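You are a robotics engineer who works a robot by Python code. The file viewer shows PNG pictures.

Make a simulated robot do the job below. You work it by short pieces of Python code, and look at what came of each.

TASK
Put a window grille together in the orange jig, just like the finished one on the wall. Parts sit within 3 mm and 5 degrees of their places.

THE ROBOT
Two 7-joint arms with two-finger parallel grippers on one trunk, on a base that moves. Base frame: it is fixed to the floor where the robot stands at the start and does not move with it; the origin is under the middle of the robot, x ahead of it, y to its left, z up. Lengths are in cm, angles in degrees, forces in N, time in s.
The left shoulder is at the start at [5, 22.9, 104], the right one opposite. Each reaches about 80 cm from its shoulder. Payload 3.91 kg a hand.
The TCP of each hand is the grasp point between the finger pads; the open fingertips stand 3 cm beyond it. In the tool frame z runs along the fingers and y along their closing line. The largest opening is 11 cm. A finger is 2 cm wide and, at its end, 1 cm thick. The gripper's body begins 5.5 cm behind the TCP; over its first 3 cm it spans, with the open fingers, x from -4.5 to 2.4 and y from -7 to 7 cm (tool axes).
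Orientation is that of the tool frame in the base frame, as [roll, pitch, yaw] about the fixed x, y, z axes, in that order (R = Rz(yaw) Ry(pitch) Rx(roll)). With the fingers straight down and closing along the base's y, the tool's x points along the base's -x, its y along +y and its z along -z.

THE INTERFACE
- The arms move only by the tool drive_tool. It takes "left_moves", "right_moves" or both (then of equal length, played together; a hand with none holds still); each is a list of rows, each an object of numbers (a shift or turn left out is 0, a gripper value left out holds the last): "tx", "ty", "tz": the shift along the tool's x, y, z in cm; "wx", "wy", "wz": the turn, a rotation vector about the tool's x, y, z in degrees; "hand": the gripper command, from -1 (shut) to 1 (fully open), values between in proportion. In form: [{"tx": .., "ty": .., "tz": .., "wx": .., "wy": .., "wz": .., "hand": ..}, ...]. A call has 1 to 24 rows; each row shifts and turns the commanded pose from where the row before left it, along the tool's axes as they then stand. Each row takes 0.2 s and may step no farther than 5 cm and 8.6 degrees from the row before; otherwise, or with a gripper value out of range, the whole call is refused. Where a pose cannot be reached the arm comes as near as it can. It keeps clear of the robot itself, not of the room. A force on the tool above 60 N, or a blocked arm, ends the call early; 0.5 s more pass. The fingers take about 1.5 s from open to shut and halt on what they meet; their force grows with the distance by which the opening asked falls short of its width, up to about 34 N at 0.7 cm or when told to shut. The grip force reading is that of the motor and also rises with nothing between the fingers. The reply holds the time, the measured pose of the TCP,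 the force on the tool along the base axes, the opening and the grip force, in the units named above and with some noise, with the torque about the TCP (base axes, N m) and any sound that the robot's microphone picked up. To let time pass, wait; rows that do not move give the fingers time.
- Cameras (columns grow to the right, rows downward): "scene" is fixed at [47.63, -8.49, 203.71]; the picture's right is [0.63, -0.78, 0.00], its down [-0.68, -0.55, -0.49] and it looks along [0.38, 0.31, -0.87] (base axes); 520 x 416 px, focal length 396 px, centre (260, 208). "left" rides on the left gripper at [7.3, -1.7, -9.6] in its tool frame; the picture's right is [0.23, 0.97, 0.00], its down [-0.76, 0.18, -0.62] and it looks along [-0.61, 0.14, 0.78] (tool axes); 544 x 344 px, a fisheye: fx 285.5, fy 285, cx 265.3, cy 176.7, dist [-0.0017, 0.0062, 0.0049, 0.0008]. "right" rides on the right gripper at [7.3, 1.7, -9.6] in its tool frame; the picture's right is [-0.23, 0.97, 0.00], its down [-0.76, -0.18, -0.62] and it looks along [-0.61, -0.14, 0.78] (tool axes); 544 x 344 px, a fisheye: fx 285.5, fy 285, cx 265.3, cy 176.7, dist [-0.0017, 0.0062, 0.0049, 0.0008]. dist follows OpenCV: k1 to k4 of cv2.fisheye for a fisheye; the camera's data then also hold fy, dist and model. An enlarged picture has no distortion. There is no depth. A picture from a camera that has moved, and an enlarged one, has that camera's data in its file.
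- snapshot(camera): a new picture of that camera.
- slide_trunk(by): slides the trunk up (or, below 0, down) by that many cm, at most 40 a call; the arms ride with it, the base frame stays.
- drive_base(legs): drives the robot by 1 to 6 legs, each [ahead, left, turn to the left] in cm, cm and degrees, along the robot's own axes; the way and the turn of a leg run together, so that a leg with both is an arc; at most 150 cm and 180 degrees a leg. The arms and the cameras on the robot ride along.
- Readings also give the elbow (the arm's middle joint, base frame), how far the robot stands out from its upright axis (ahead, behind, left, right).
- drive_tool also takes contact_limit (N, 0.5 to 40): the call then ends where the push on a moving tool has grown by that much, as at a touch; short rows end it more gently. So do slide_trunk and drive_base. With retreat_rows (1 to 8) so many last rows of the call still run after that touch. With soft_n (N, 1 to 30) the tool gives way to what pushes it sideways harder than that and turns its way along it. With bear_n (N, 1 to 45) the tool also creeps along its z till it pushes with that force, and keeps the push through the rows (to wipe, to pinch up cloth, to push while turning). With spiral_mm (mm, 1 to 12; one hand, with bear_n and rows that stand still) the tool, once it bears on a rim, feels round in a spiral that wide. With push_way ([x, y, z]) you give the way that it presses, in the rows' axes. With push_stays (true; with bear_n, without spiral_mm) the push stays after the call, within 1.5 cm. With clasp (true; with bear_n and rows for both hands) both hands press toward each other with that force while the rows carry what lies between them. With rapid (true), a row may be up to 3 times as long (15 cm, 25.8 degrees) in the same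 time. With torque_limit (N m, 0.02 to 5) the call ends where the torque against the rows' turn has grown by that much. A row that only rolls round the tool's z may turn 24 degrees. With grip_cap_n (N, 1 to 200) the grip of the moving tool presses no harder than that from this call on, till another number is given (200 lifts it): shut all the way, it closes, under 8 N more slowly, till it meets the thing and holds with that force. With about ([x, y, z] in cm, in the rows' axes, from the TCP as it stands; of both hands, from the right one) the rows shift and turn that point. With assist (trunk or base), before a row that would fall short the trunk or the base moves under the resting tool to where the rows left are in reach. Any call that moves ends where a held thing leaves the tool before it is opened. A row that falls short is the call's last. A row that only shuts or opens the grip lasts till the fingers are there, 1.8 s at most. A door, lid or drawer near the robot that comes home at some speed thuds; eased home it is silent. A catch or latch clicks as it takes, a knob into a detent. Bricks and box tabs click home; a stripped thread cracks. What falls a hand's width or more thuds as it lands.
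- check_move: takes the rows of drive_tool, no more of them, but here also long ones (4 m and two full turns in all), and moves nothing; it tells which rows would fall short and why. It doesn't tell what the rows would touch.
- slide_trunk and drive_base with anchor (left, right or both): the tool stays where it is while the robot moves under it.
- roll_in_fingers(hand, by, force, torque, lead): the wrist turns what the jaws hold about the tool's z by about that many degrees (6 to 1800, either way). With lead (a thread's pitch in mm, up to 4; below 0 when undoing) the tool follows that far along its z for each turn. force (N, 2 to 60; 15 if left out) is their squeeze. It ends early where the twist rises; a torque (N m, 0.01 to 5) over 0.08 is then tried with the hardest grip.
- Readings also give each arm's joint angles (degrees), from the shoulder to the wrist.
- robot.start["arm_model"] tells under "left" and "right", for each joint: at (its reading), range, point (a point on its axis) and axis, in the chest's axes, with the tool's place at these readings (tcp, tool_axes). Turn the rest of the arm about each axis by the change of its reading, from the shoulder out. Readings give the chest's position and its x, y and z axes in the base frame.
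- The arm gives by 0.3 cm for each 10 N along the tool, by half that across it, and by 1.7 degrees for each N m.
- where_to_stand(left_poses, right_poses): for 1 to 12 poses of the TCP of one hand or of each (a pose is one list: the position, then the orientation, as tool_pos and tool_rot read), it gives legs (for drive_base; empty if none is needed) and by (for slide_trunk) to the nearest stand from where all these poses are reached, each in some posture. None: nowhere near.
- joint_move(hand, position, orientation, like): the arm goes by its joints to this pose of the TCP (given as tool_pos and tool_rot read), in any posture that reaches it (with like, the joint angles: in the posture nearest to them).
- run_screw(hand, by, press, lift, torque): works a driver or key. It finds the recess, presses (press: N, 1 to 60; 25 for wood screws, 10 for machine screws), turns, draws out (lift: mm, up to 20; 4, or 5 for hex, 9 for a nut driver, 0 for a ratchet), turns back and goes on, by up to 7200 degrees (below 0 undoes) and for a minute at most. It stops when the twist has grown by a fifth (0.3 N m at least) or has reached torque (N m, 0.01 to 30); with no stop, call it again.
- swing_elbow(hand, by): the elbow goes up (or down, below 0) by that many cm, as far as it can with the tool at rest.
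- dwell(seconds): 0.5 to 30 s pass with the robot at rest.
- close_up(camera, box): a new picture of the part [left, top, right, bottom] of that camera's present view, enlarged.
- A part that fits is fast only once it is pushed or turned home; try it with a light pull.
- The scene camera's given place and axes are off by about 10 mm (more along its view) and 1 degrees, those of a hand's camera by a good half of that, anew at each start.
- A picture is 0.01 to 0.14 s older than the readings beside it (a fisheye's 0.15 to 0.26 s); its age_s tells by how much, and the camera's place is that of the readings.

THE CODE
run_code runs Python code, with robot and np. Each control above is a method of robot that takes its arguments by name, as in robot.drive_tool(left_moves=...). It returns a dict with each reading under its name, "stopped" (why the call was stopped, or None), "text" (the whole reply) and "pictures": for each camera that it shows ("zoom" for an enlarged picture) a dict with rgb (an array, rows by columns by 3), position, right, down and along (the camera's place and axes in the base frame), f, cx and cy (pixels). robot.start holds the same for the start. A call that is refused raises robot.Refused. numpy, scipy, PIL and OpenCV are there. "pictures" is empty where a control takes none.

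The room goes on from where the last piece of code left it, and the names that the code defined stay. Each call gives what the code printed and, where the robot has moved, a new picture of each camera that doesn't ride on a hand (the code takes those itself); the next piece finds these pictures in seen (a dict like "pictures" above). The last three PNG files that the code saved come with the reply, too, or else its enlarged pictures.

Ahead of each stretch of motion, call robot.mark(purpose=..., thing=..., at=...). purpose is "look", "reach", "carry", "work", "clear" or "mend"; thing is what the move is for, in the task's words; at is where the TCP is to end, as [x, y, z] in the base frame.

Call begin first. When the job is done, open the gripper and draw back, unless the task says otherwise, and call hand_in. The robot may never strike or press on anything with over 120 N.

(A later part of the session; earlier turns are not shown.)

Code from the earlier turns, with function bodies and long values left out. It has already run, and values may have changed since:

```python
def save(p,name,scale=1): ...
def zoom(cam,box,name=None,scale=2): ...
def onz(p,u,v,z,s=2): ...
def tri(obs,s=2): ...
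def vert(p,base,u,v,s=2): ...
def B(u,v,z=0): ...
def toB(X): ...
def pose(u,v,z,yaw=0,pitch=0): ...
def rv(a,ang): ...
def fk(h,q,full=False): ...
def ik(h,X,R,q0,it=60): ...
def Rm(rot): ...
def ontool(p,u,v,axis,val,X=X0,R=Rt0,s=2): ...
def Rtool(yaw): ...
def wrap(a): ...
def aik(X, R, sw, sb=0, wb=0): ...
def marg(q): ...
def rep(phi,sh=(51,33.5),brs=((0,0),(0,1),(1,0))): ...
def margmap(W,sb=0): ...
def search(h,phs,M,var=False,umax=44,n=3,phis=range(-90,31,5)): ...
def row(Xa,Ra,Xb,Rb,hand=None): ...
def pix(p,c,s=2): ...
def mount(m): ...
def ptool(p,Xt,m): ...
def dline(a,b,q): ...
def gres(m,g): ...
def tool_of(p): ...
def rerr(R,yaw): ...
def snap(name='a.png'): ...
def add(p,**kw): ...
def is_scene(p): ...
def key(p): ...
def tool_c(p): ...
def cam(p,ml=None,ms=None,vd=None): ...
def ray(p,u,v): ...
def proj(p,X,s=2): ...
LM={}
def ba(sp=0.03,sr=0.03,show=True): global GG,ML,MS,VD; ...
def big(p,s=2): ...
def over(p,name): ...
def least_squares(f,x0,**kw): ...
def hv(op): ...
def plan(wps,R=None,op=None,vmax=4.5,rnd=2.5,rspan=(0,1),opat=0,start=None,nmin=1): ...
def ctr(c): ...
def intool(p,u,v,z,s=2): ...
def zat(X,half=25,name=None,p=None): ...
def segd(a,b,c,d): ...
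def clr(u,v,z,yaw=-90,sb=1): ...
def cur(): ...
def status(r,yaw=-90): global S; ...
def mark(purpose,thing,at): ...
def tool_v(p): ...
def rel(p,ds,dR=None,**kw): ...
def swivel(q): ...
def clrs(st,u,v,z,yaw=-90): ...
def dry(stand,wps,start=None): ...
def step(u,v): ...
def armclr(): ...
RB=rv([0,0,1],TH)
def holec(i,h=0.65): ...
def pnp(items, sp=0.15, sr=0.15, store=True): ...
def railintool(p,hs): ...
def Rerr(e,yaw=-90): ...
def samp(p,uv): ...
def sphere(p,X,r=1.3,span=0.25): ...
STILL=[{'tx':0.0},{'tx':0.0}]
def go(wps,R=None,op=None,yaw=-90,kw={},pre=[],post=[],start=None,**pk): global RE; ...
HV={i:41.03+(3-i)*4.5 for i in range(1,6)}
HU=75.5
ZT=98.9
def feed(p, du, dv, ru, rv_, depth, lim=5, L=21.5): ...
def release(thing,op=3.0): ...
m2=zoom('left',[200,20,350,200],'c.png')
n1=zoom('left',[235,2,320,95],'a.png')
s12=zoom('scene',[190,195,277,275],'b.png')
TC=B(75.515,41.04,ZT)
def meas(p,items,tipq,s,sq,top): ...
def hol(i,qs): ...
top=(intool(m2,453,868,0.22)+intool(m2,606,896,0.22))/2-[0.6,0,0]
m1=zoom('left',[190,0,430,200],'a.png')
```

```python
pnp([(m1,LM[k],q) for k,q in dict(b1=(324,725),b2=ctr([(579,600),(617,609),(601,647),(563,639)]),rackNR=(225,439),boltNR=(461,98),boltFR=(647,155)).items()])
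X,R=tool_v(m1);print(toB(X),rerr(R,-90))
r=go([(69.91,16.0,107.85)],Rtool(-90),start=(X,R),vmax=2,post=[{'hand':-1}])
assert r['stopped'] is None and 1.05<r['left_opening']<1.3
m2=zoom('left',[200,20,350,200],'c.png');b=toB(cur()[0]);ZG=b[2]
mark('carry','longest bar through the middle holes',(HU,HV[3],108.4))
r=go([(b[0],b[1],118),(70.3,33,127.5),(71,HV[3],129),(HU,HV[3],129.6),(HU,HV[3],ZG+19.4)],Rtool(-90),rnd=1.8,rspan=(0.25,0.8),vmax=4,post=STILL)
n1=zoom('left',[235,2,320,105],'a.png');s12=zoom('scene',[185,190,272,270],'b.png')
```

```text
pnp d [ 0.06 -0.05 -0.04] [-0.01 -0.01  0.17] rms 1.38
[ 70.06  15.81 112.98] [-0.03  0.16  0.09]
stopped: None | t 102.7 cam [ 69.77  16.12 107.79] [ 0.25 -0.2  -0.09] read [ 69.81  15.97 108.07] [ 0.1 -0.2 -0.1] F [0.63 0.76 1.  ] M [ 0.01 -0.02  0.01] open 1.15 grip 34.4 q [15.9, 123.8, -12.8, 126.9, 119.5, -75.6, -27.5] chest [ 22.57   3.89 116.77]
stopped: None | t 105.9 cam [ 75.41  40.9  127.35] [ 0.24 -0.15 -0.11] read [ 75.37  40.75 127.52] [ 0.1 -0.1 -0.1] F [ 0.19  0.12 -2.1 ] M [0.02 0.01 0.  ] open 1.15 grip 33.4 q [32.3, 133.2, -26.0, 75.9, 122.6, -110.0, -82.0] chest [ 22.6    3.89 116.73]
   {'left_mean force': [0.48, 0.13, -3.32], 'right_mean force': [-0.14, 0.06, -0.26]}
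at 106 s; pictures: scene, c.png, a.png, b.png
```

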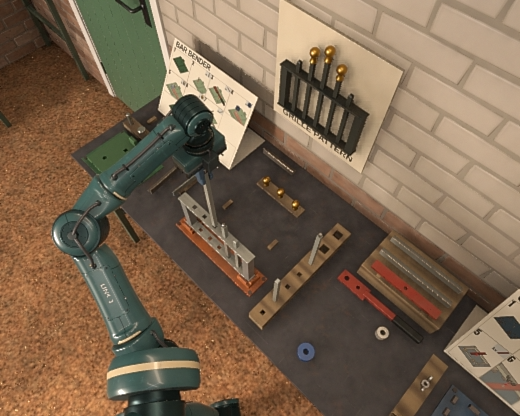

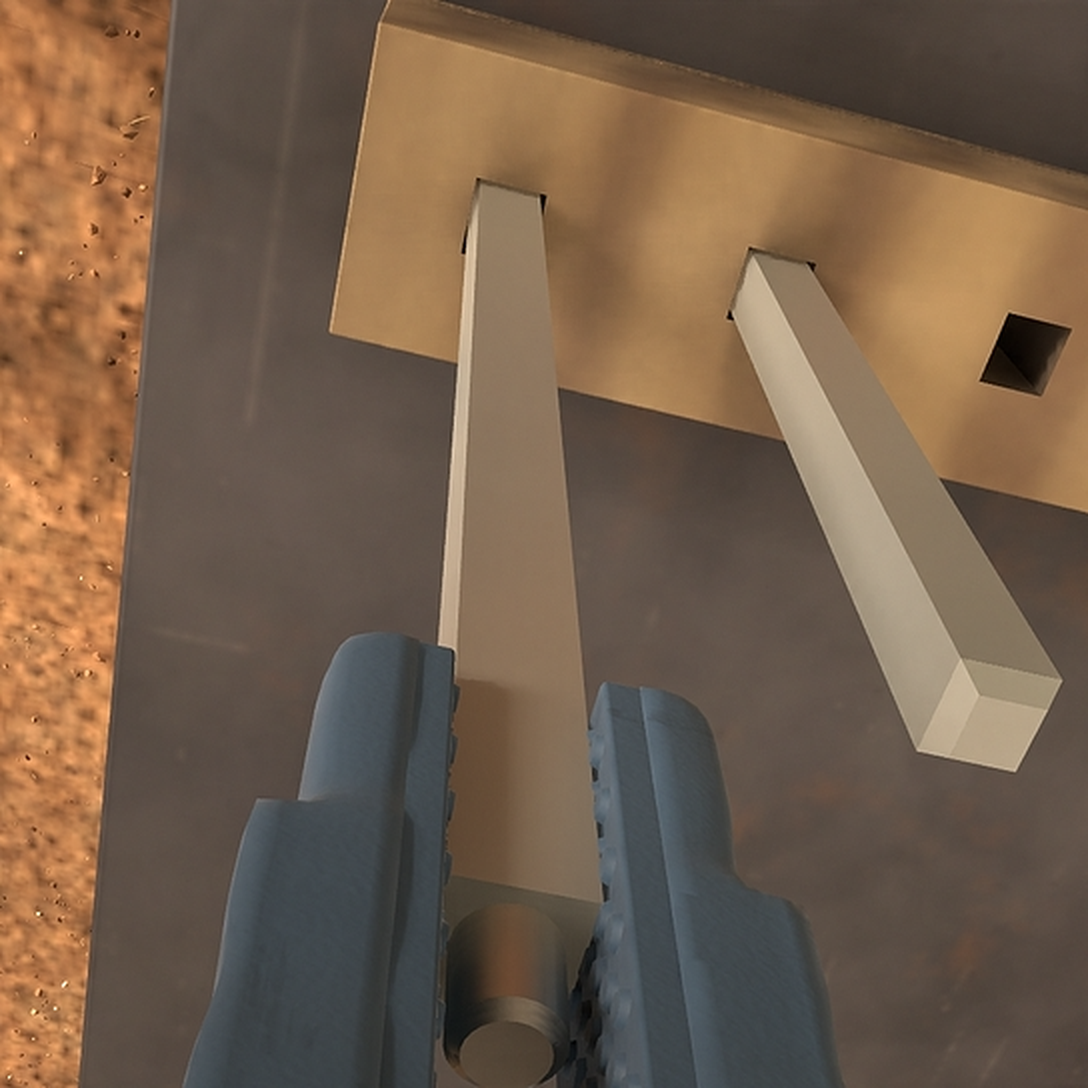

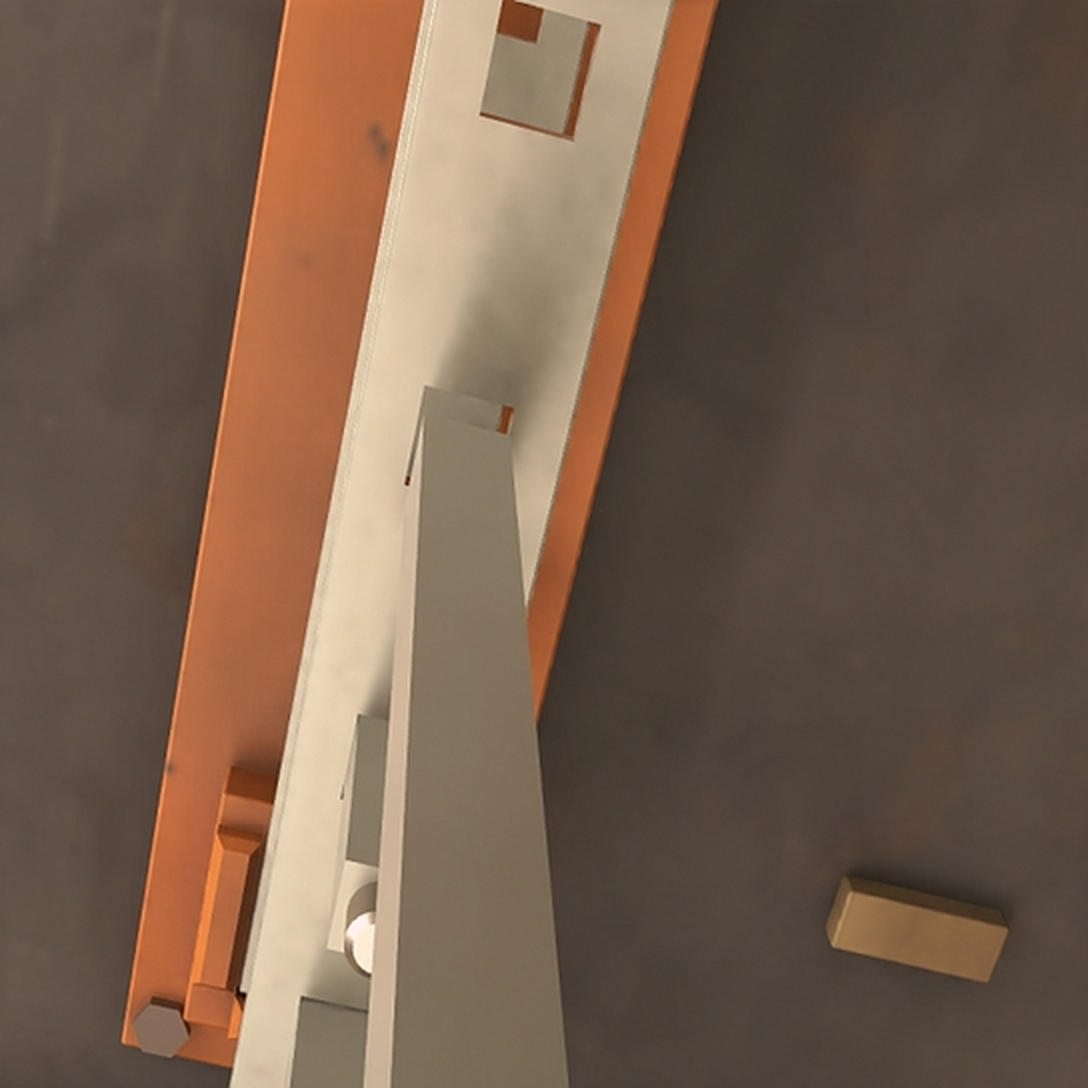

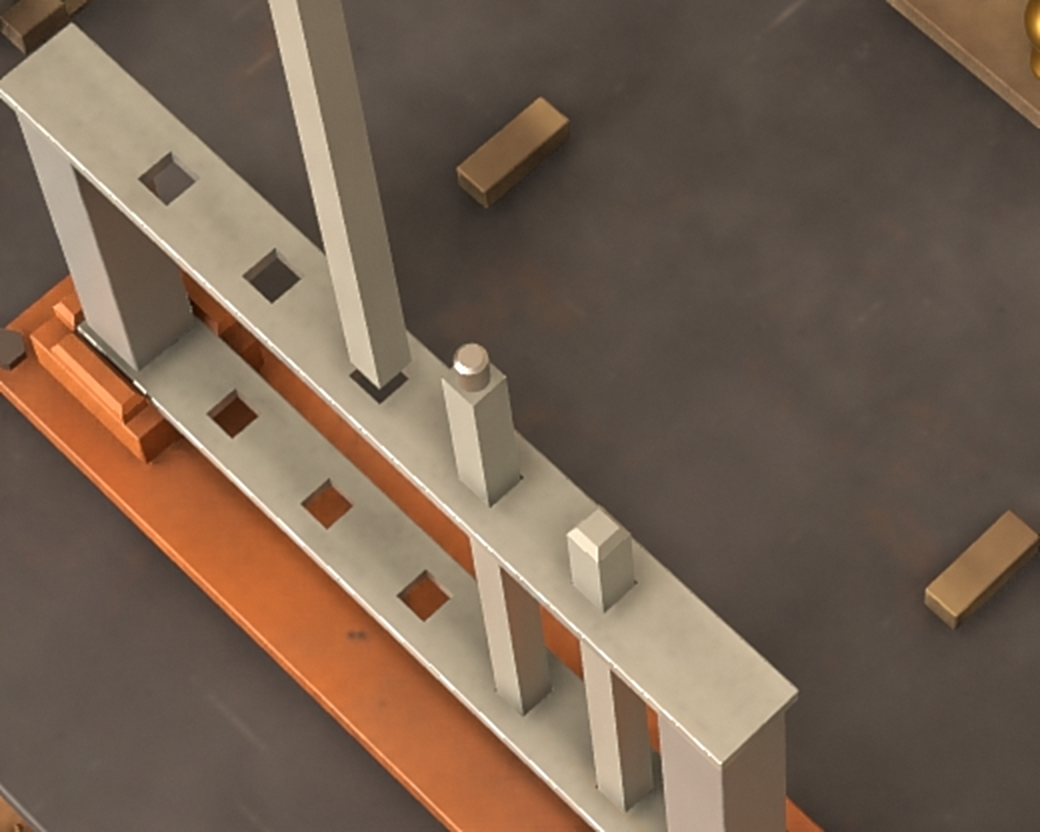

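```python
top=(intool(m2,449,875,0.15)+intool(m2,602,903,0.15))/2-[0.6,0,0];print(top)
c=meas(n1,hol(2,[None,(601,24),(574,141),(480,115)])+hol(3,[(426,385),(515,407),None,(404,485)])+[(LM['boltNR'],(161,1031)),(LM['kRNL'],(222,791)),(LM['spot'],(378,141))],[(424,414),(511,435)],s12,[(350,359),(411,358)],top)
print('scene holes',[toB(onz(s12,*q,ZT)) for q in [(168,178),(272,276)]])
```

```text
[0.03 0.01 0.15]
pnp d [-0.01  0.09 -0.07] [-0.06 -0.05 -0.03] rms 0.87
tool [ 75.4   40.99 127.28] [ 0.19 -0.2  -0.13]
tip shoulder [ 75.51  40.94 100.06] top [ 75.41  41.02 127.13] L 27.07 turn to upright: ru 0.16 rv 0.2
scene holes [array([75.5 , 50.05, 98.9 ]), array([75.48, 45.54, 98.9 ])]
at 106 s; pictures: none, as the robot has not moved
```

```python
r=feed(n1,-0.01,0.09,0.1,0.22,18.9,L=27)
s13=zoom('scene',[185,200,272,280],'b.png')
assert abs(toB(cur()[0])[2]-108.38)<0.25
release('longest bar')
mark('reach','second medium bar',(91.9,16.0,105))
r=go([(HU,HV[3],116),(91.9,16.0,113),(91.9,16.0,110)],Rtool(-90),rnd=1.8,post=STILL);armclr()
m1=zoom('left',[120,20,360,200],'a.png')
```

```text
stopped: stopped in row 21 (left hand): the force on the tool changed by as much as was asked; the commanded pose now lies on the row's line, as far along as the tool got | t 114.8 cam [ 75.56  41.26 108.42] [ 0.17  0.25 -0.  ] read [ 75.46  41.16 108.6 ] [0.1 0.3 0. ] F [ 0.59  0.16 -1.7 ] M [-0.05 -0.01  0.02] open 1.15 grip 34.0 q [49.6, 128.4, -57.5, 99.0, 113.3, -85.6, -75.2] chest [ 22.58   3.89 116.75]
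expected z 108.37994091099466
stopped: None | t 115.4 cam [ 75.43  41.26 108.36] [0.11 0.29 0.04] read [ 75.4   41.07 108.53] [0.1 0.3 0. ] F [-0.02  0.2  -0.2 ] M [ 0.   -0.01  0.  ] open 2.97 grip 0.1 q [49.6, 128.5, -57.6, 99.0, 113.3, -85.5, -75.4] chest [ 22.58   3.89 116.76]
   {'left_mean force': [-0.33, -0.08, -0.61], 'right_mean force': [0.22, 0.16, 0.18]}
stopped: None | t 118.1 cam [ 92.    15.77 109.94] [-0.15  0.24 -0.01] read [ 91.99  15.67 110.17] [-0.1  0.2  0.1] F [-0.09 -0.11 -0.7 ] M [-0.03 -0.03  0.01] open 2.97 grip 0.1 q [-35.1, 128.4, 17.7, 67.6, 127.8, -82.5, -59.0] chest [ 22.57   3.89 116.78]
   {'left_mean force': [-0.08, -0.07, -0.37], 'right_mean force': [-0.11, -0.02, -0.66]}
swivel 54 elbow [ 65.55  29.69 131.84] {'b1': np.float64(24.0), 'b2': np.float64(29.1), 'b3': np.float64(24.6), 'b4': np.float64(27.3), 'b5': np.float64(23.1)}
at 118 s; pictures: scene, b.png, a.png
```

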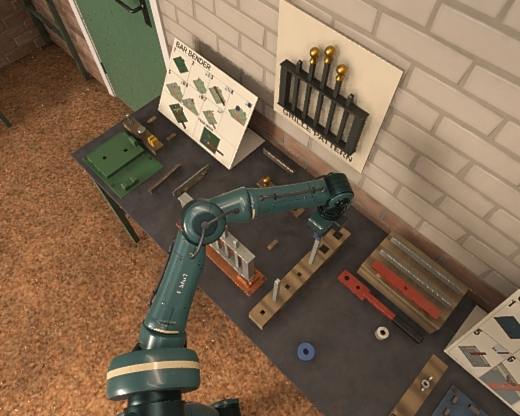

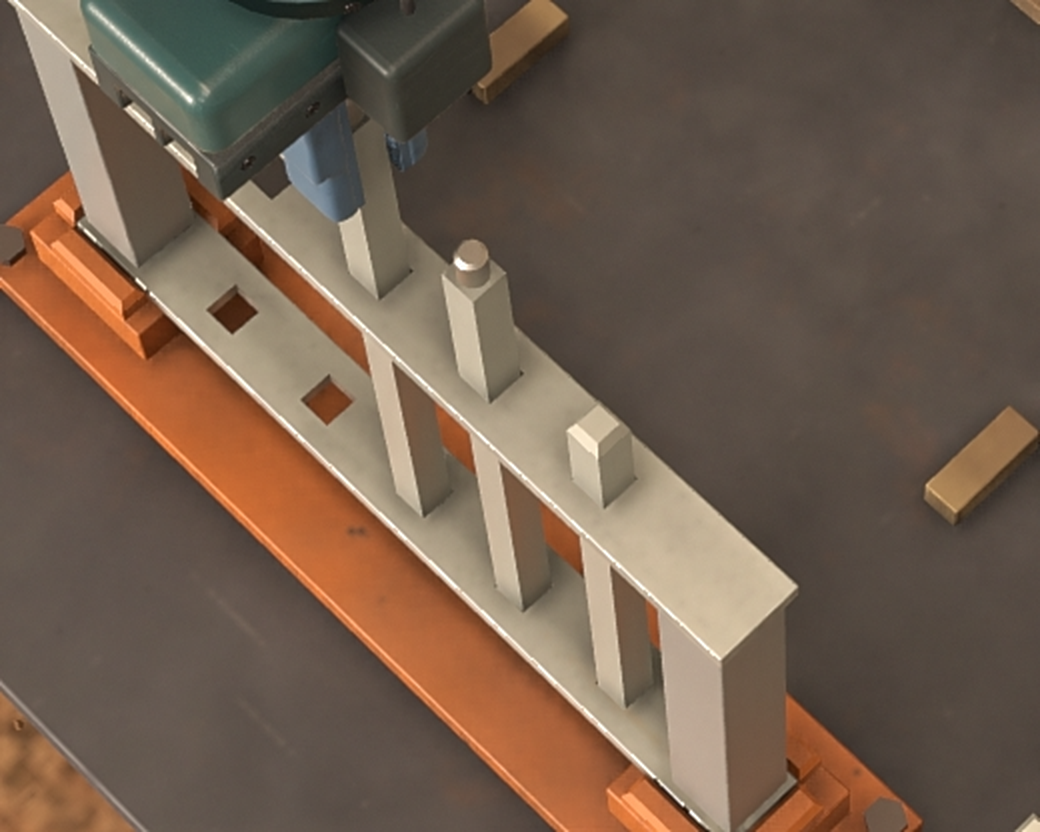

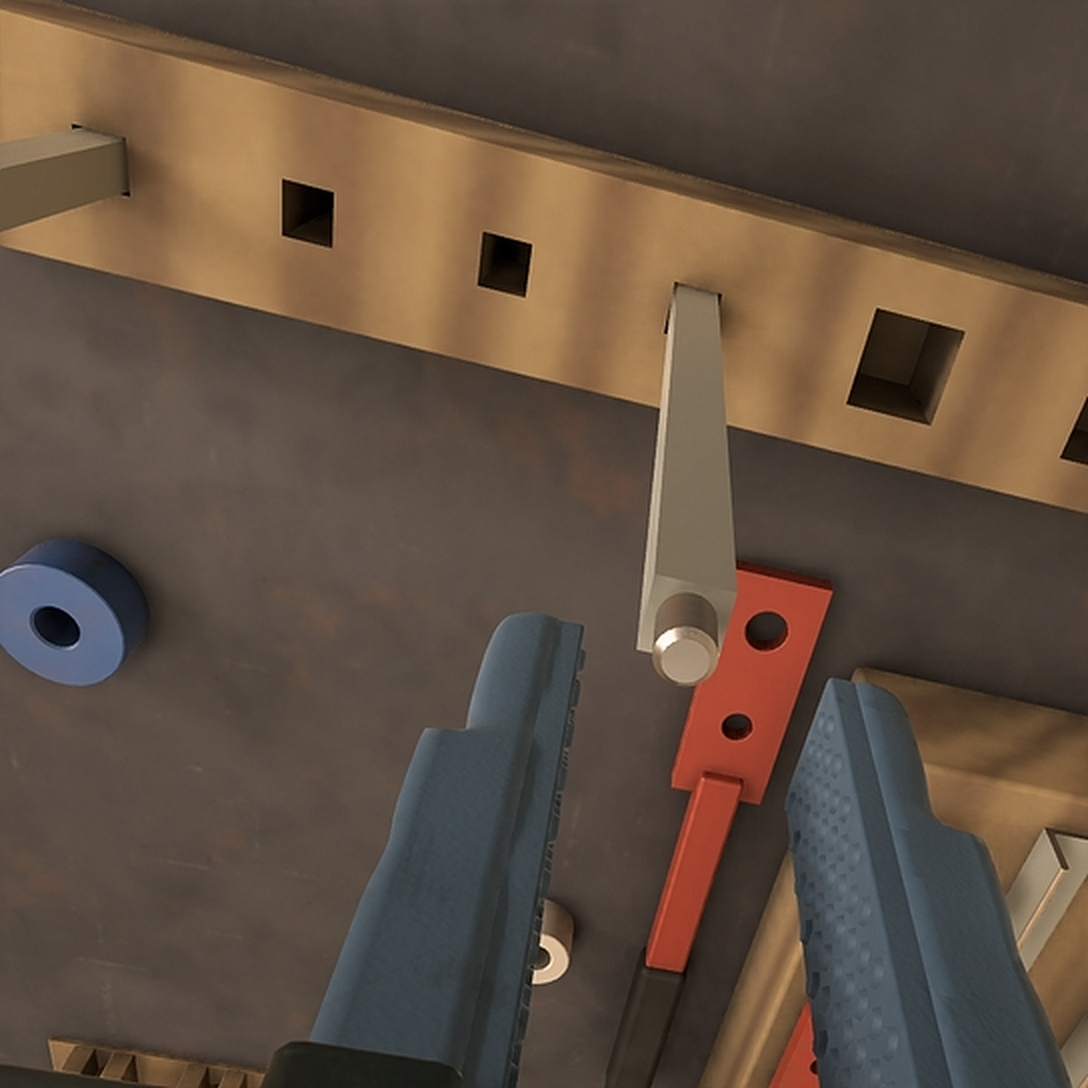

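```python
def soft(X,u,v,g=0.65):
    b=toB(X);return B(u+g*(b[0]-u),v+g*(b[1]-v),b[2])
pnp([(m1,LM[k],q) for k,q in dict(b5=(685,661),b5NL=(654,573),b5NR=(637,649)).items()]+[(m1,B(80.92,16,84.72),ctr([(282,179),(334,192),(332,248),(282,235)])),(m1,B(98.39,16,84.72),ctr([(877,308),(966,331),(931,424),(847,403)]))])
X,R=tool_v(m1);print(toB(X),rerr(R,-90))
r=go([(91.9,16.0,105.1)],Rtool(-90),start=(soft(X,91.9,16),R),vmax=2,post=[{'hand':-1}])
assert r['stopped'] is None and 1.05<r['left_opening']<1.3
m2=zoom('left',[200,20,350,200],'c.png');b=toB(cur()[0]);ZG=b[2]
mark('carry','second medium bar through the second holes from the left',(HU,HV[2],105.6))
r=go([(b[0],b[1],115),(83,40,124.5),(80,HV[2],126),(HU,HV[2],127),(HU,HV[2],ZG+19.4)],Rtool(-90),rnd=1.8,rspan=(0.25,0.8),vmax=4,post=STILL)
n1=zoom('left',[235,2,320,115],'a.png');s12=zoom('scene',[170,180,257,260],'b.png')
```

```text
pnp d [0.05 0.02 0.06] [ 0.27  0.16 -0.01] rms 0.38
[ 92.05  15.79 110.01] [ 0.12  0.4  -0.01]
stopped: None | t 119.9 cam [ 91.82  16.11 104.97] [ 0.17 -0.05  0.12] read [ 91.76  16.01 105.11] [ 0.2 -0.1  0.1] F [-0.02  0.2   0.7 ] M [-0.02  0.03 -0.02] open 1.17 grip 33.5 q [-37.8, 125.7, 16.8, 72.2, 125.1, -76.0, -57.0] chest [ 22.58   3.89 116.78]
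stopped: None | t 123.4 cam [ 75.63  45.46 124.54] [ 0.1  -0.09  0.14] read [ 75.52  45.37 124.6 ] [-0.  -0.1 -0. ] F [-0.75 -0.57 -3.  ] M [-0.    0.02 -0.01] open 1.17 grip 33.8 q [36.3, 132.4, -35.2, 73.6, 120.2, -106.6, -89.2] chest [ 22.66   4.01 116.92]
   {'left_mean force': [0.07, -0.06, -3.59], 'right_mean force': [0.18, 0.34, -0.26]}
at 123 s; pictures: scene, c.png, a.png, b.png
```

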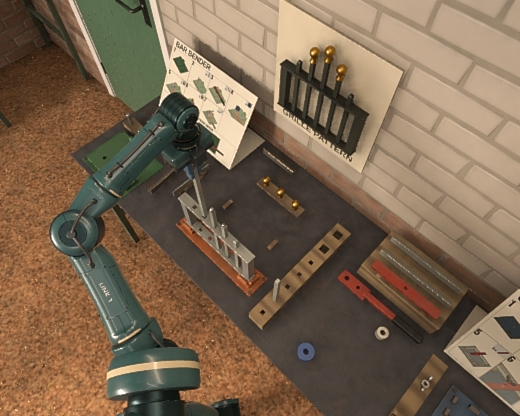

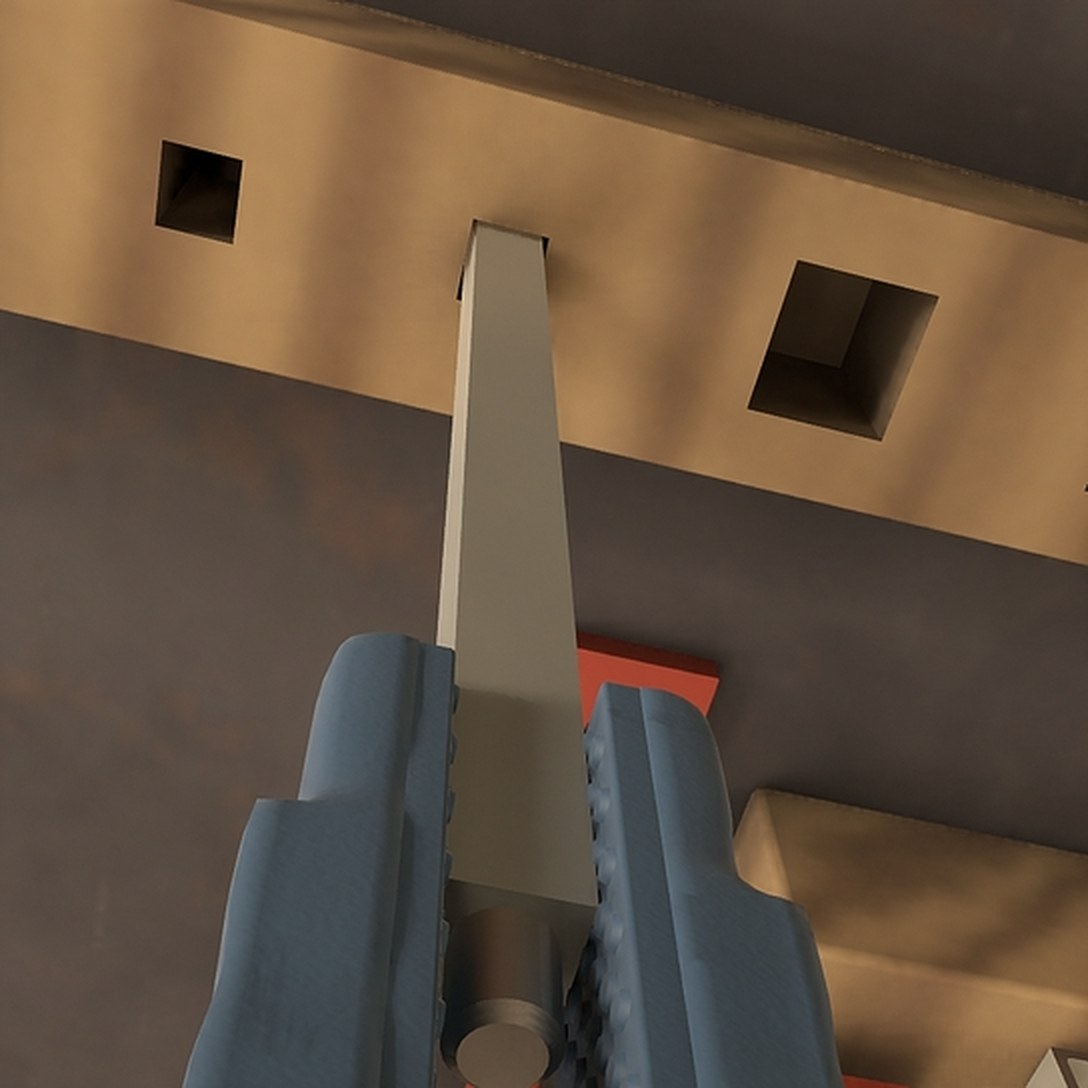

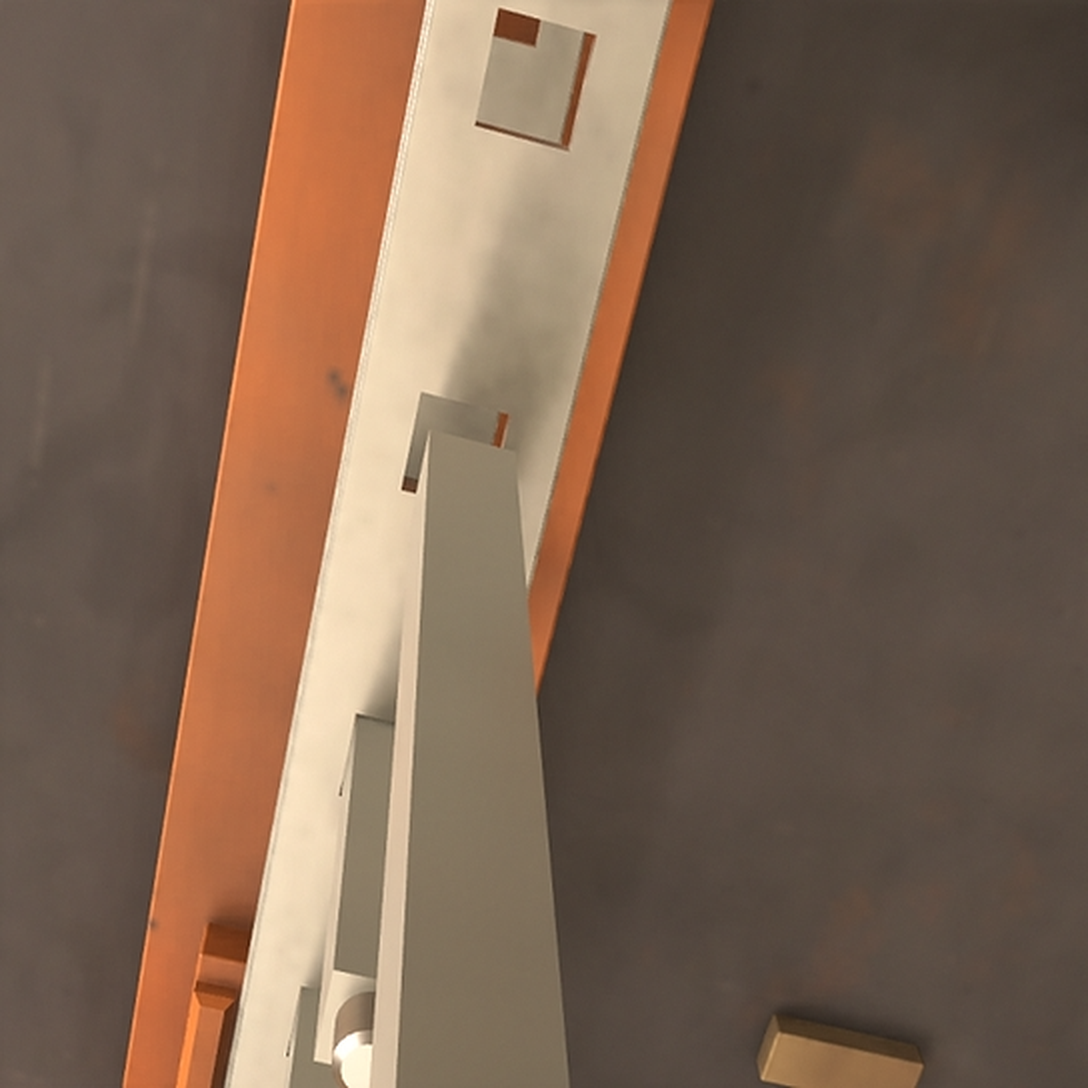

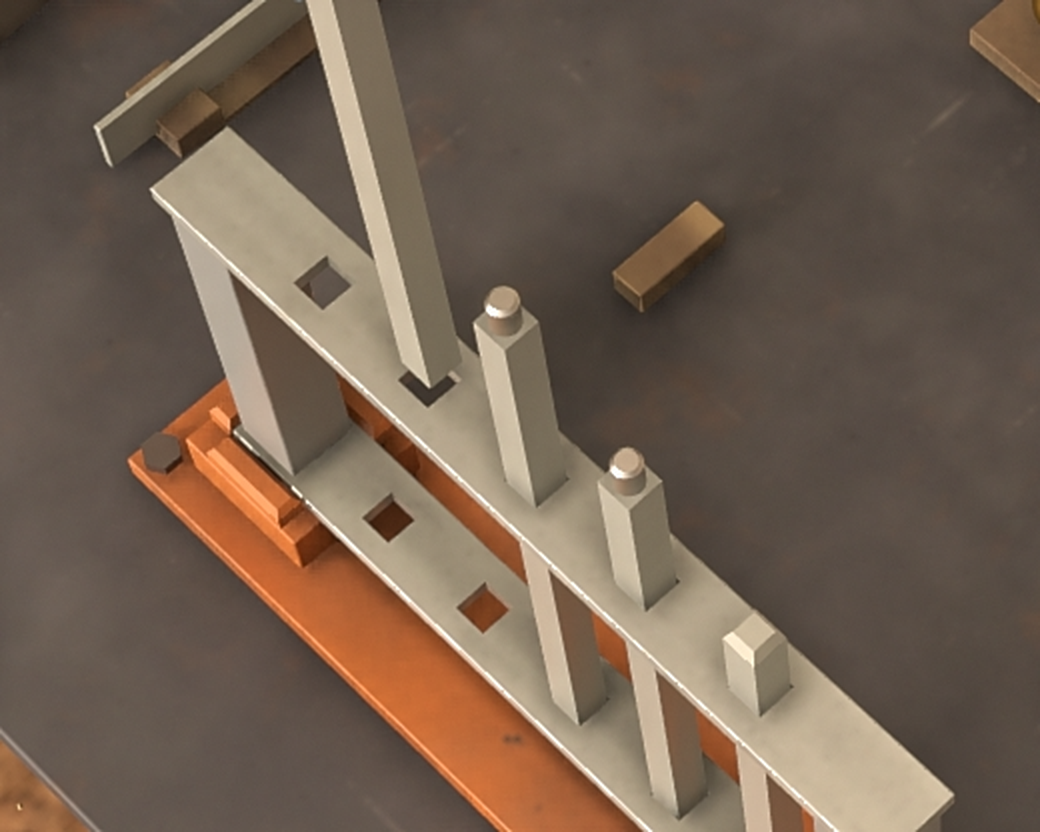

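```python
top=(intool(m2,447,879,0.28)+intool(m2,597,907,0.28))/2-[0.6,0,0];print(top)
c=meas(n1,hol(1,[(499,8),(597,35),(569,151),(475,123)])+hol(2,[(421,392),(509,414),None,(401,489)])+[(LM['kRNL'],(200,953)),(LM['spot'],(337,383))],[(429,430),(516,451)],s12,[(402,361),(462,360)],top)
print('scene',toB(onz(s12,323,283,ZT)),toB(onz(s12,388,519,83.27)),toB(onz(s12,482,608,83.27)))
```

```text
[-0.11  0.02  0.28]
pnp d [ 0.    0.11 -0.1 ] [-0.11  0.01 -0.09] rms 0.97
tool [ 75.63  45.57 124.44] [-0.01 -0.07  0.05]
tip shoulder [ 75.67  45.37 100.06] top [ 75.65  45.46 124.16] L 24.1 turn to upright: ru 0.23 rv 0.04
scene [75.46 50.04 98.9 ] [75.39 50.08 83.27] [75.4  45.61 83.27]
at 123 s; pictures: none, as the robot has not moved
```

```python
r=feed(n1,-0.13,0.14,0.15,0.12,18.9,L=24)
s13=zoom('scene',[170,195,257,275],'b.png')
assert abs(toB(cur()[0])[2]-105.53)<0.25
release('second medium bar')
mark('reach','second short bar',(75.42,16.0,102.3))
r=go([(HU,HV[2],117),(75.5,36,115.5),(75.42,16.02,110.5),(75.42,16.02,107)],Rtool(-90),rnd=1.8,post=STILL);armclr()
m1=zoom('left',[150,0,390,200],'a.png')
```

```text
stopped: stopped in row 21 (left hand): the force on the tool changed by as much as was asked; the commanded pose now lies on the row's line, as far along as the tool got | t 132.4 cam [ 75.54  45.52 105.5 ] [ 0.29 -0.02  0.03] read [ 75.3   45.53 105.62] [ 0.2 -0.  -0.1] F [-1.11  1.1  -1.8 ] M [ 0.03  0.07 -0.02] open 1.17 grip 33.6 q [52.7, 128.4, -66.3, 94.5, 111.5, -81.7, -82.6] chest [ 22.65   3.94 116.79]
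expected z 105.53933608885174
stopped: None | t 132.9 cam [ 75.51  45.53 105.47] [ 0.32 -0.18 -0.02] read [ 75.51  45.42 105.55] [ 0.2 -0.  -0.1] F [ 0.33  0.73 -0.4 ] M [0.02 0.01 0.  ] open 2.97 grip 0.1 q [52.7, 128.5, -66.3, 94.7, 111.5, -81.6, -82.4] chest [ 22.64   3.93 116.8 ]
   {'left_mean force': [0.0, -0.01, -0.72], 'right_mean force': [0.28, -0.14, 0.4]}
stopped: None | t 135.8 cam [ 75.46  16.09 107.09] [ 0.   -0.07  0.13] read [ 75.37  15.97 107.2 ] [-0.1 -0.   0.1] F [-0.18 -0.22  0.  ] M [-0.03 -0.01 -0.04] open 2.97 grip 0.1 q [5.4, 117.1, -5.3, 115.2, 115.0, -79.4, -31.5] chest [ 22.63   3.93 116.79]
   {'left_mean force': [-0.06, -0.31, -0.52], 'right_mean force': [-0.2, -0.49, -0.03]}
swivel 67 elbow [ 58.29  40.24 130.88] {'b1': np.float64(18.1), 'b2': np.float64(24.0), 'b3': np.float64(21.2), 'b4': np.float64(26.5), 'b5': np.float64(26.1)}
at 136 s; pictures: scene, b.png, a.png
```

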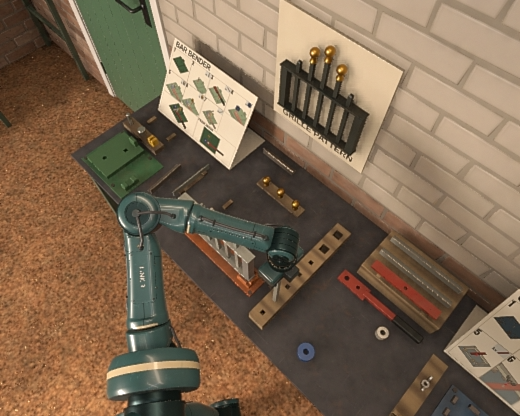

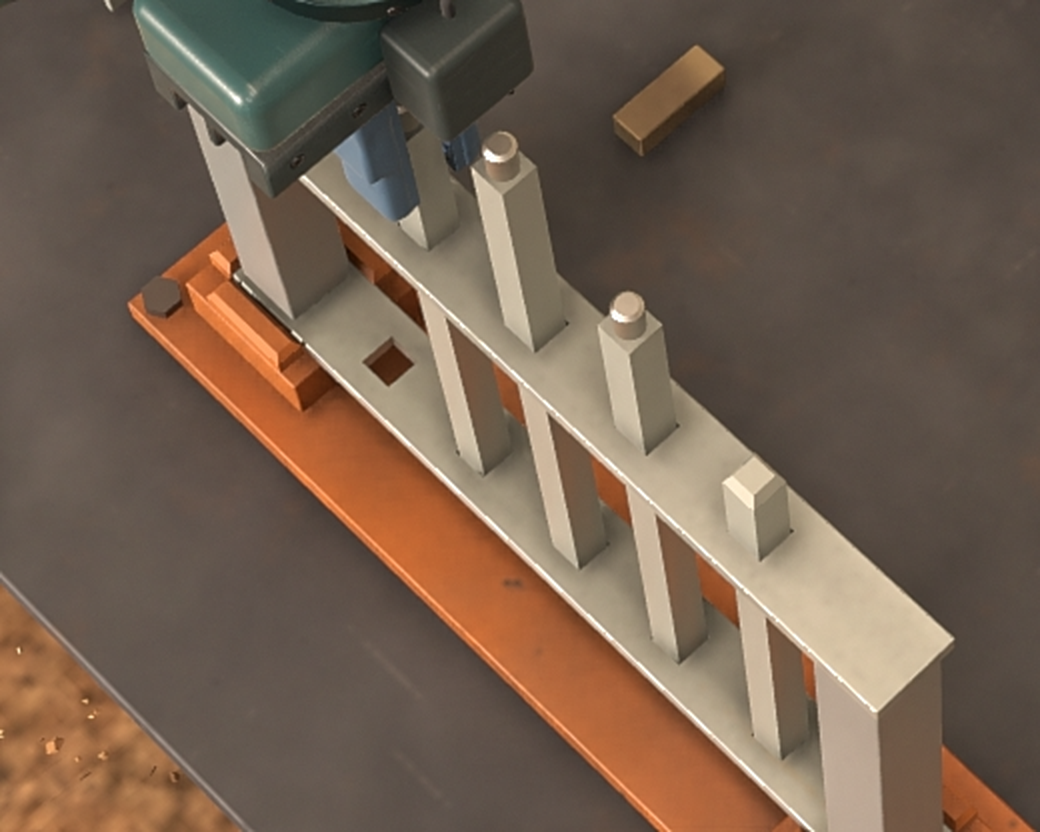

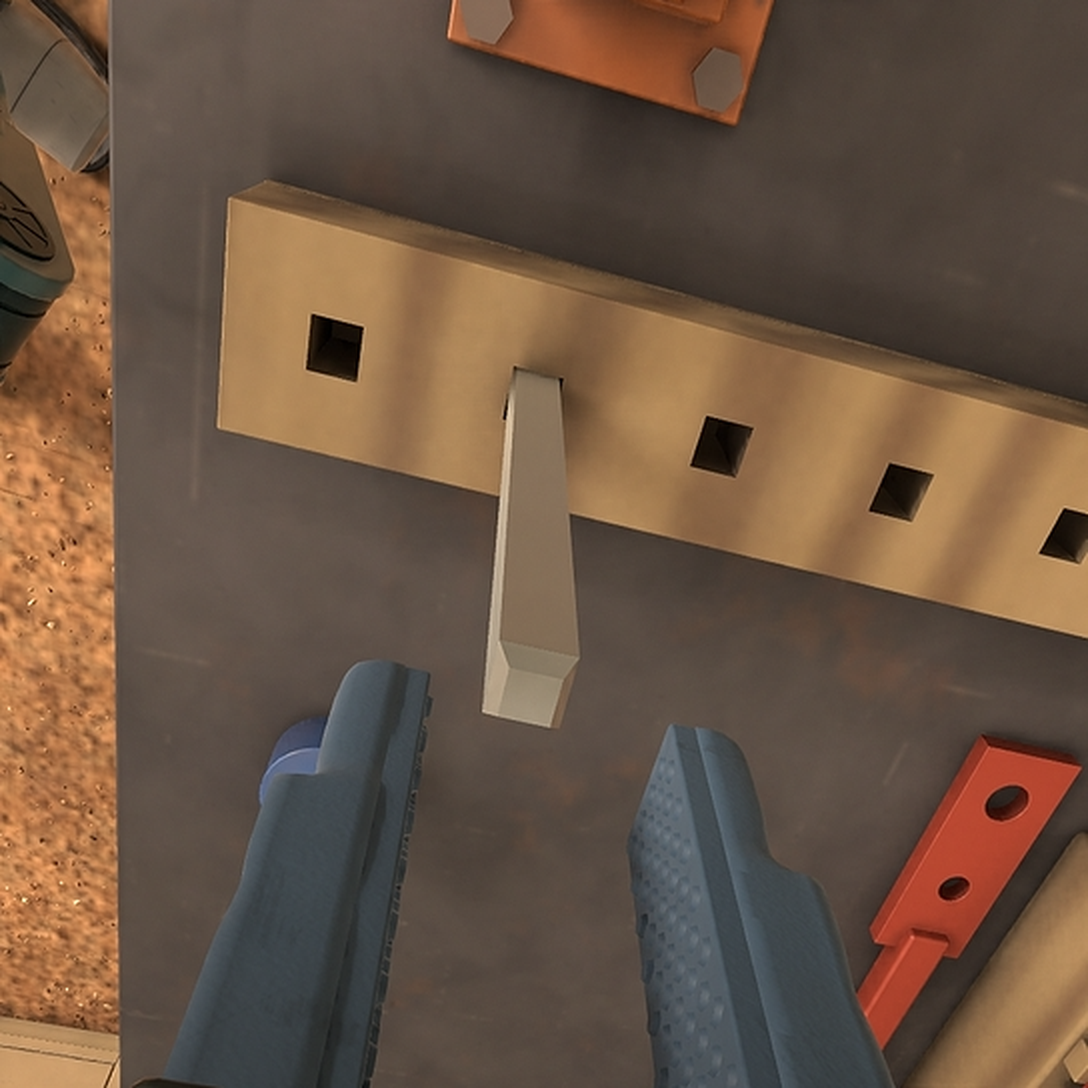

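```python
pnp([(m1,LM[k],q) for k,q in dict(b2=ctr([(510,669),(564,679),(551,727),(498,718)]),rackNL=(229,197),rackNR=(217,428),boltFR=(718,80)).items()])
X,R=tool_v(m1);print(toB(X),rerr(R,-90))
r=go([(75.42,16.02,102.3)],Rtool(-90),start=(soft(X,75.42,16.02),R),vmax=2,post=[{'hand':-1}])
assert r['stopped'] is None and 1.05<r['left_opening']<1.3
m2=zoom('left',[200,20,350,200],'c.png');b=toB(cur()[0]);ZG=b[2]
mark('carry','second short bar through the left outer holes',(HU,HV[1],102.8))
r=go([(b[0],b[1],113),(81,23,120),(81,44,123),(80,HV[1],123.5),(HU,HV[1],124.3),(HU,HV[1],ZG+19.4)],Rtool(-90),rnd=1.8,rspan=(0.25,0.8),vmax=4,post=STILL)
n1=zoom('left',[235,2,320,125],'a.png');s12=zoom('scene',[165,175,252,255],'b.png')
```

```text
pnp d [ 0.   -0.04 -0.09] [ 0.02  0.16 -0.02] rms 0.8
[ 75.47  16.05 107.01] [0.03 0.09 0.11]
stopped: None | t 137.6 cam [ 75.37  16.03 102.54] [-0.11  0.05  0.1 ] read [ 75.45  15.96 102.47] [-0.1 -0.   0.1] F [0.24 0.63 0.1 ] M [ 0.   -0.01  0.  ] open 1.16 grip 33.9 q [1.7, 114.3, -8.5, 117.4, 109.4, -73.5, -29.4] chest [ 22.64   3.93 116.82]
stopped: None | t 141.4 cam [ 75.39  50.1  121.8 ] [-0.08  0.1   0.09] read [ 75.39  49.86 121.77] [-0.1  0.1  0.1] F [ 0.81 -0.02 -2.6 ] M [-0.01 -0.03  0.02] open 1.16 grip 34.5 q [38.1, 132.0, -43.8, 69.5, 119.5, -103.0, -97.2] chest [ 22.64   3.93 116.78]
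   {'left_mean force': [-0.16, -0.24, -2.45], 'right_mean force': [-0.17, -0.4, -0.06]}
at 141 s; pictures: scene, c.png, a.png, b.png
```

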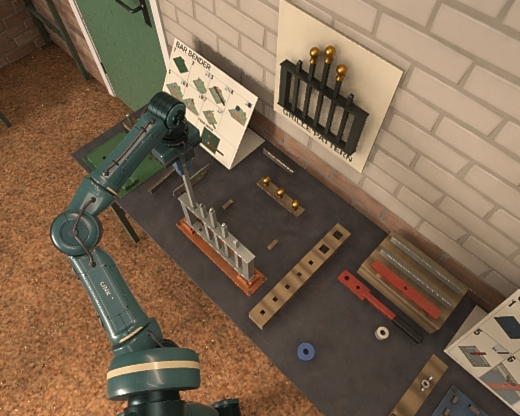

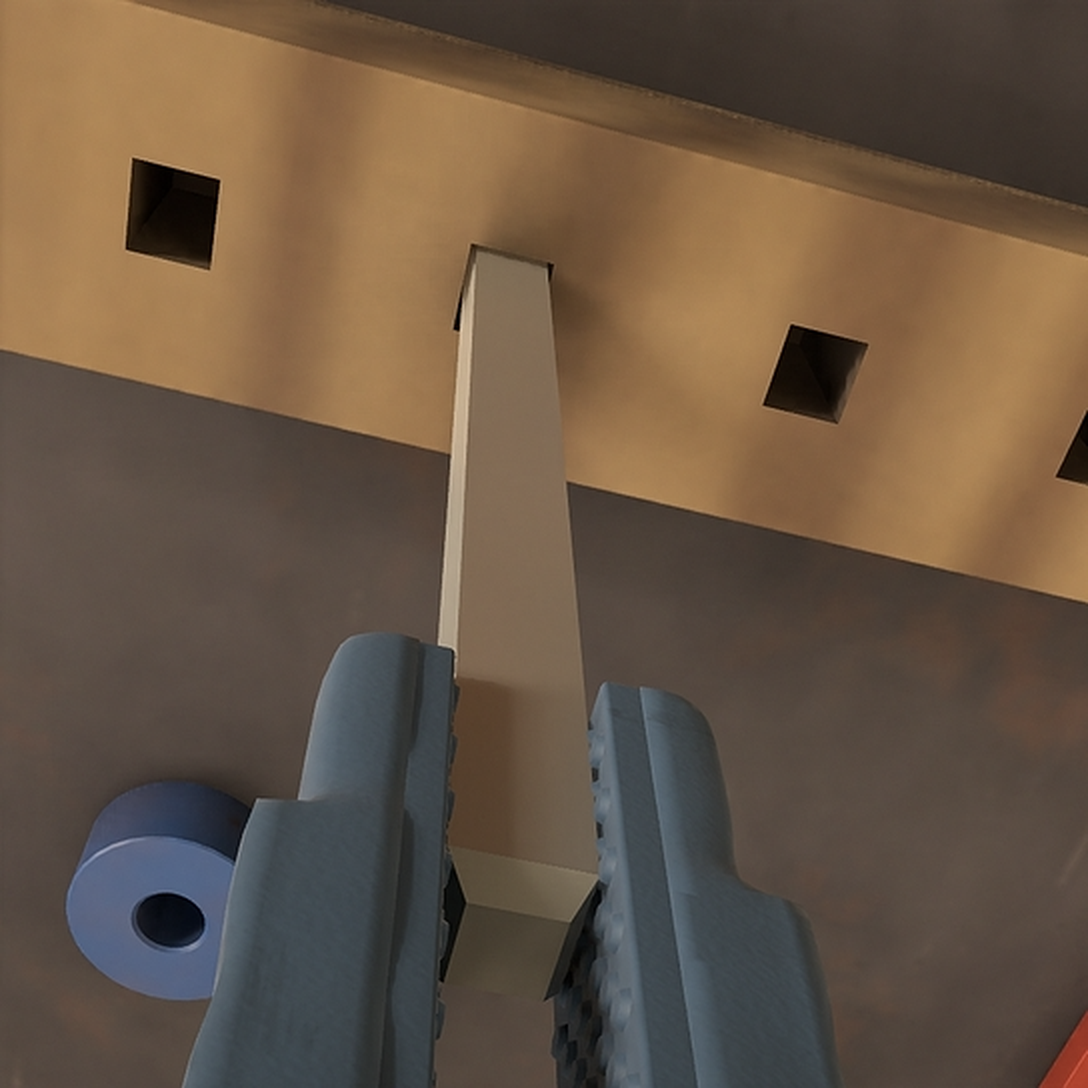

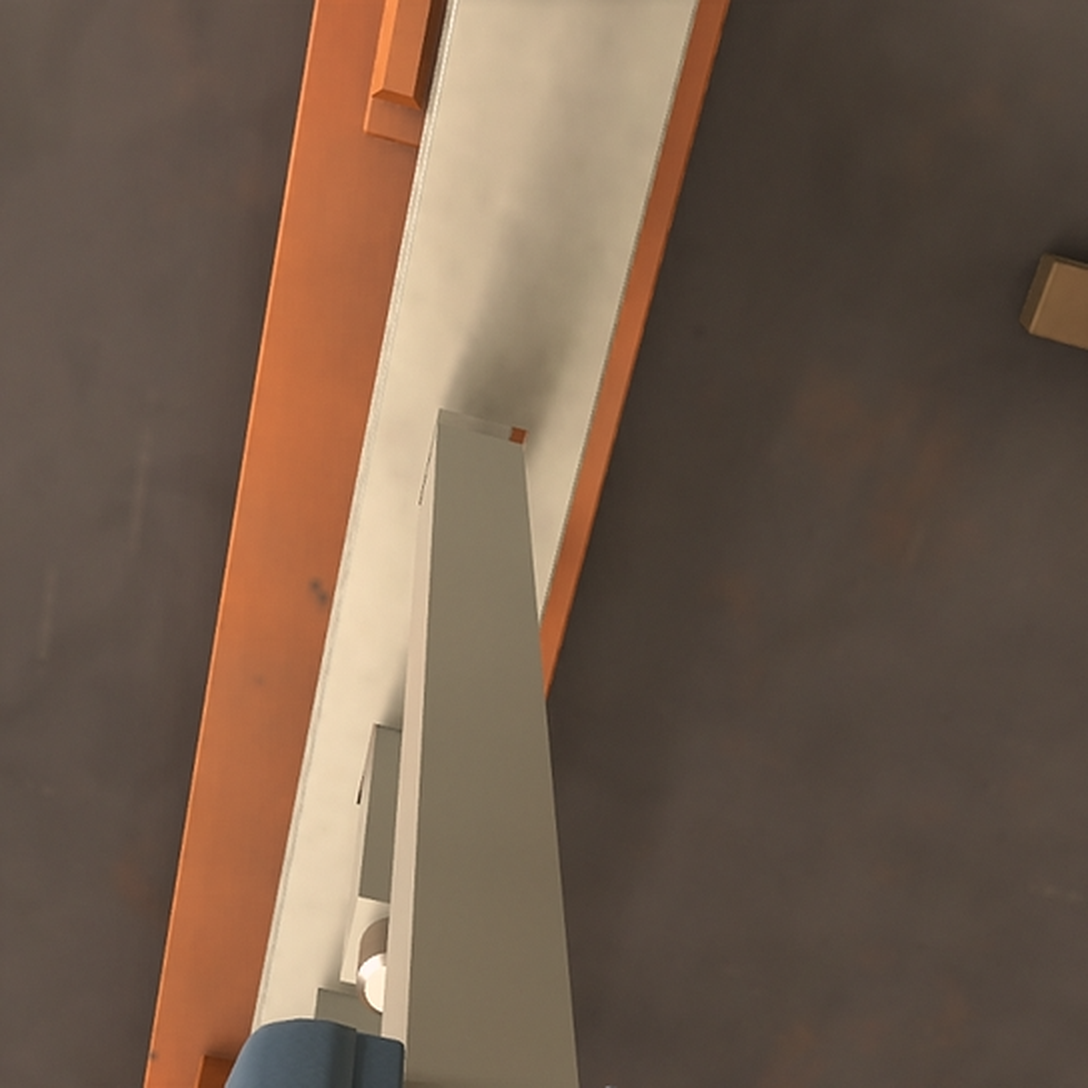

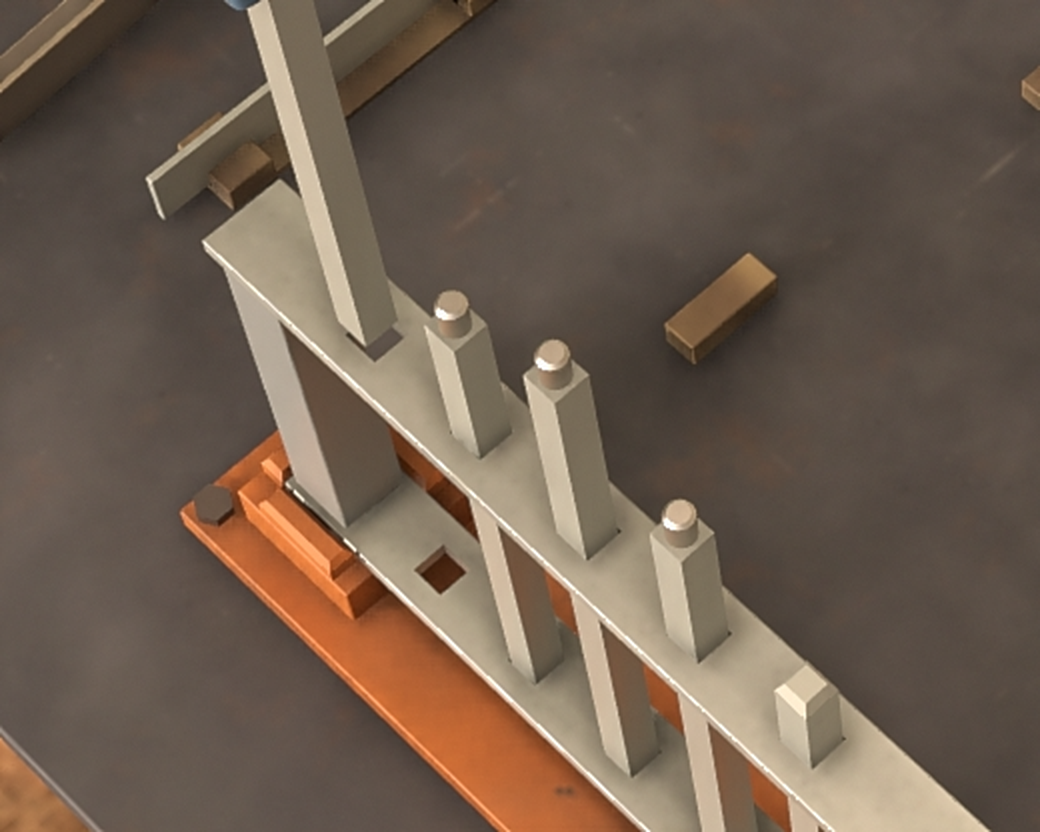

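```python
top=(intool(m2,450,847,0.65)+intool(m2,598,875,0.65))/2-[0.6,0,0];print(top)
c=meas(n1,hol(1,[(440,407),(527,430),None,(418,505)])+hol(2,[(375,724),None,None,(357,803)])+[(LM['kLNR'],(362,132)),(LM['spot'],(318,591))],[(438,423),(524,445)],s12,[(337,319),(398,319)],top)
print('pins',toB(onz(s12,452,303,106.4)),toB(onz(s12,553,352,109.4)),toB(onz(s12,680,512,106.4)))
```

```text
[-0.07  0.03  0.65]
pnp d [ 0.07  0.06 -0.07] [-0.13 -0.14 -0.21] rms 0.97
tool [ 75.46  50.16 121.72] [-0.21 -0.03 -0.12]
tip shoulder [75.47 50.09 99.82] top [ 75.49  50.09 121.08] L 21.26 turn to upright: ru -0.01 rv -0.05
pins [ 75.55  45.45 106.4 ] [ 75.55  40.98 109.4 ] [ 75.56  36.53 106.4 ]
at 141 s; pictures: none, as the robot has not moved
```

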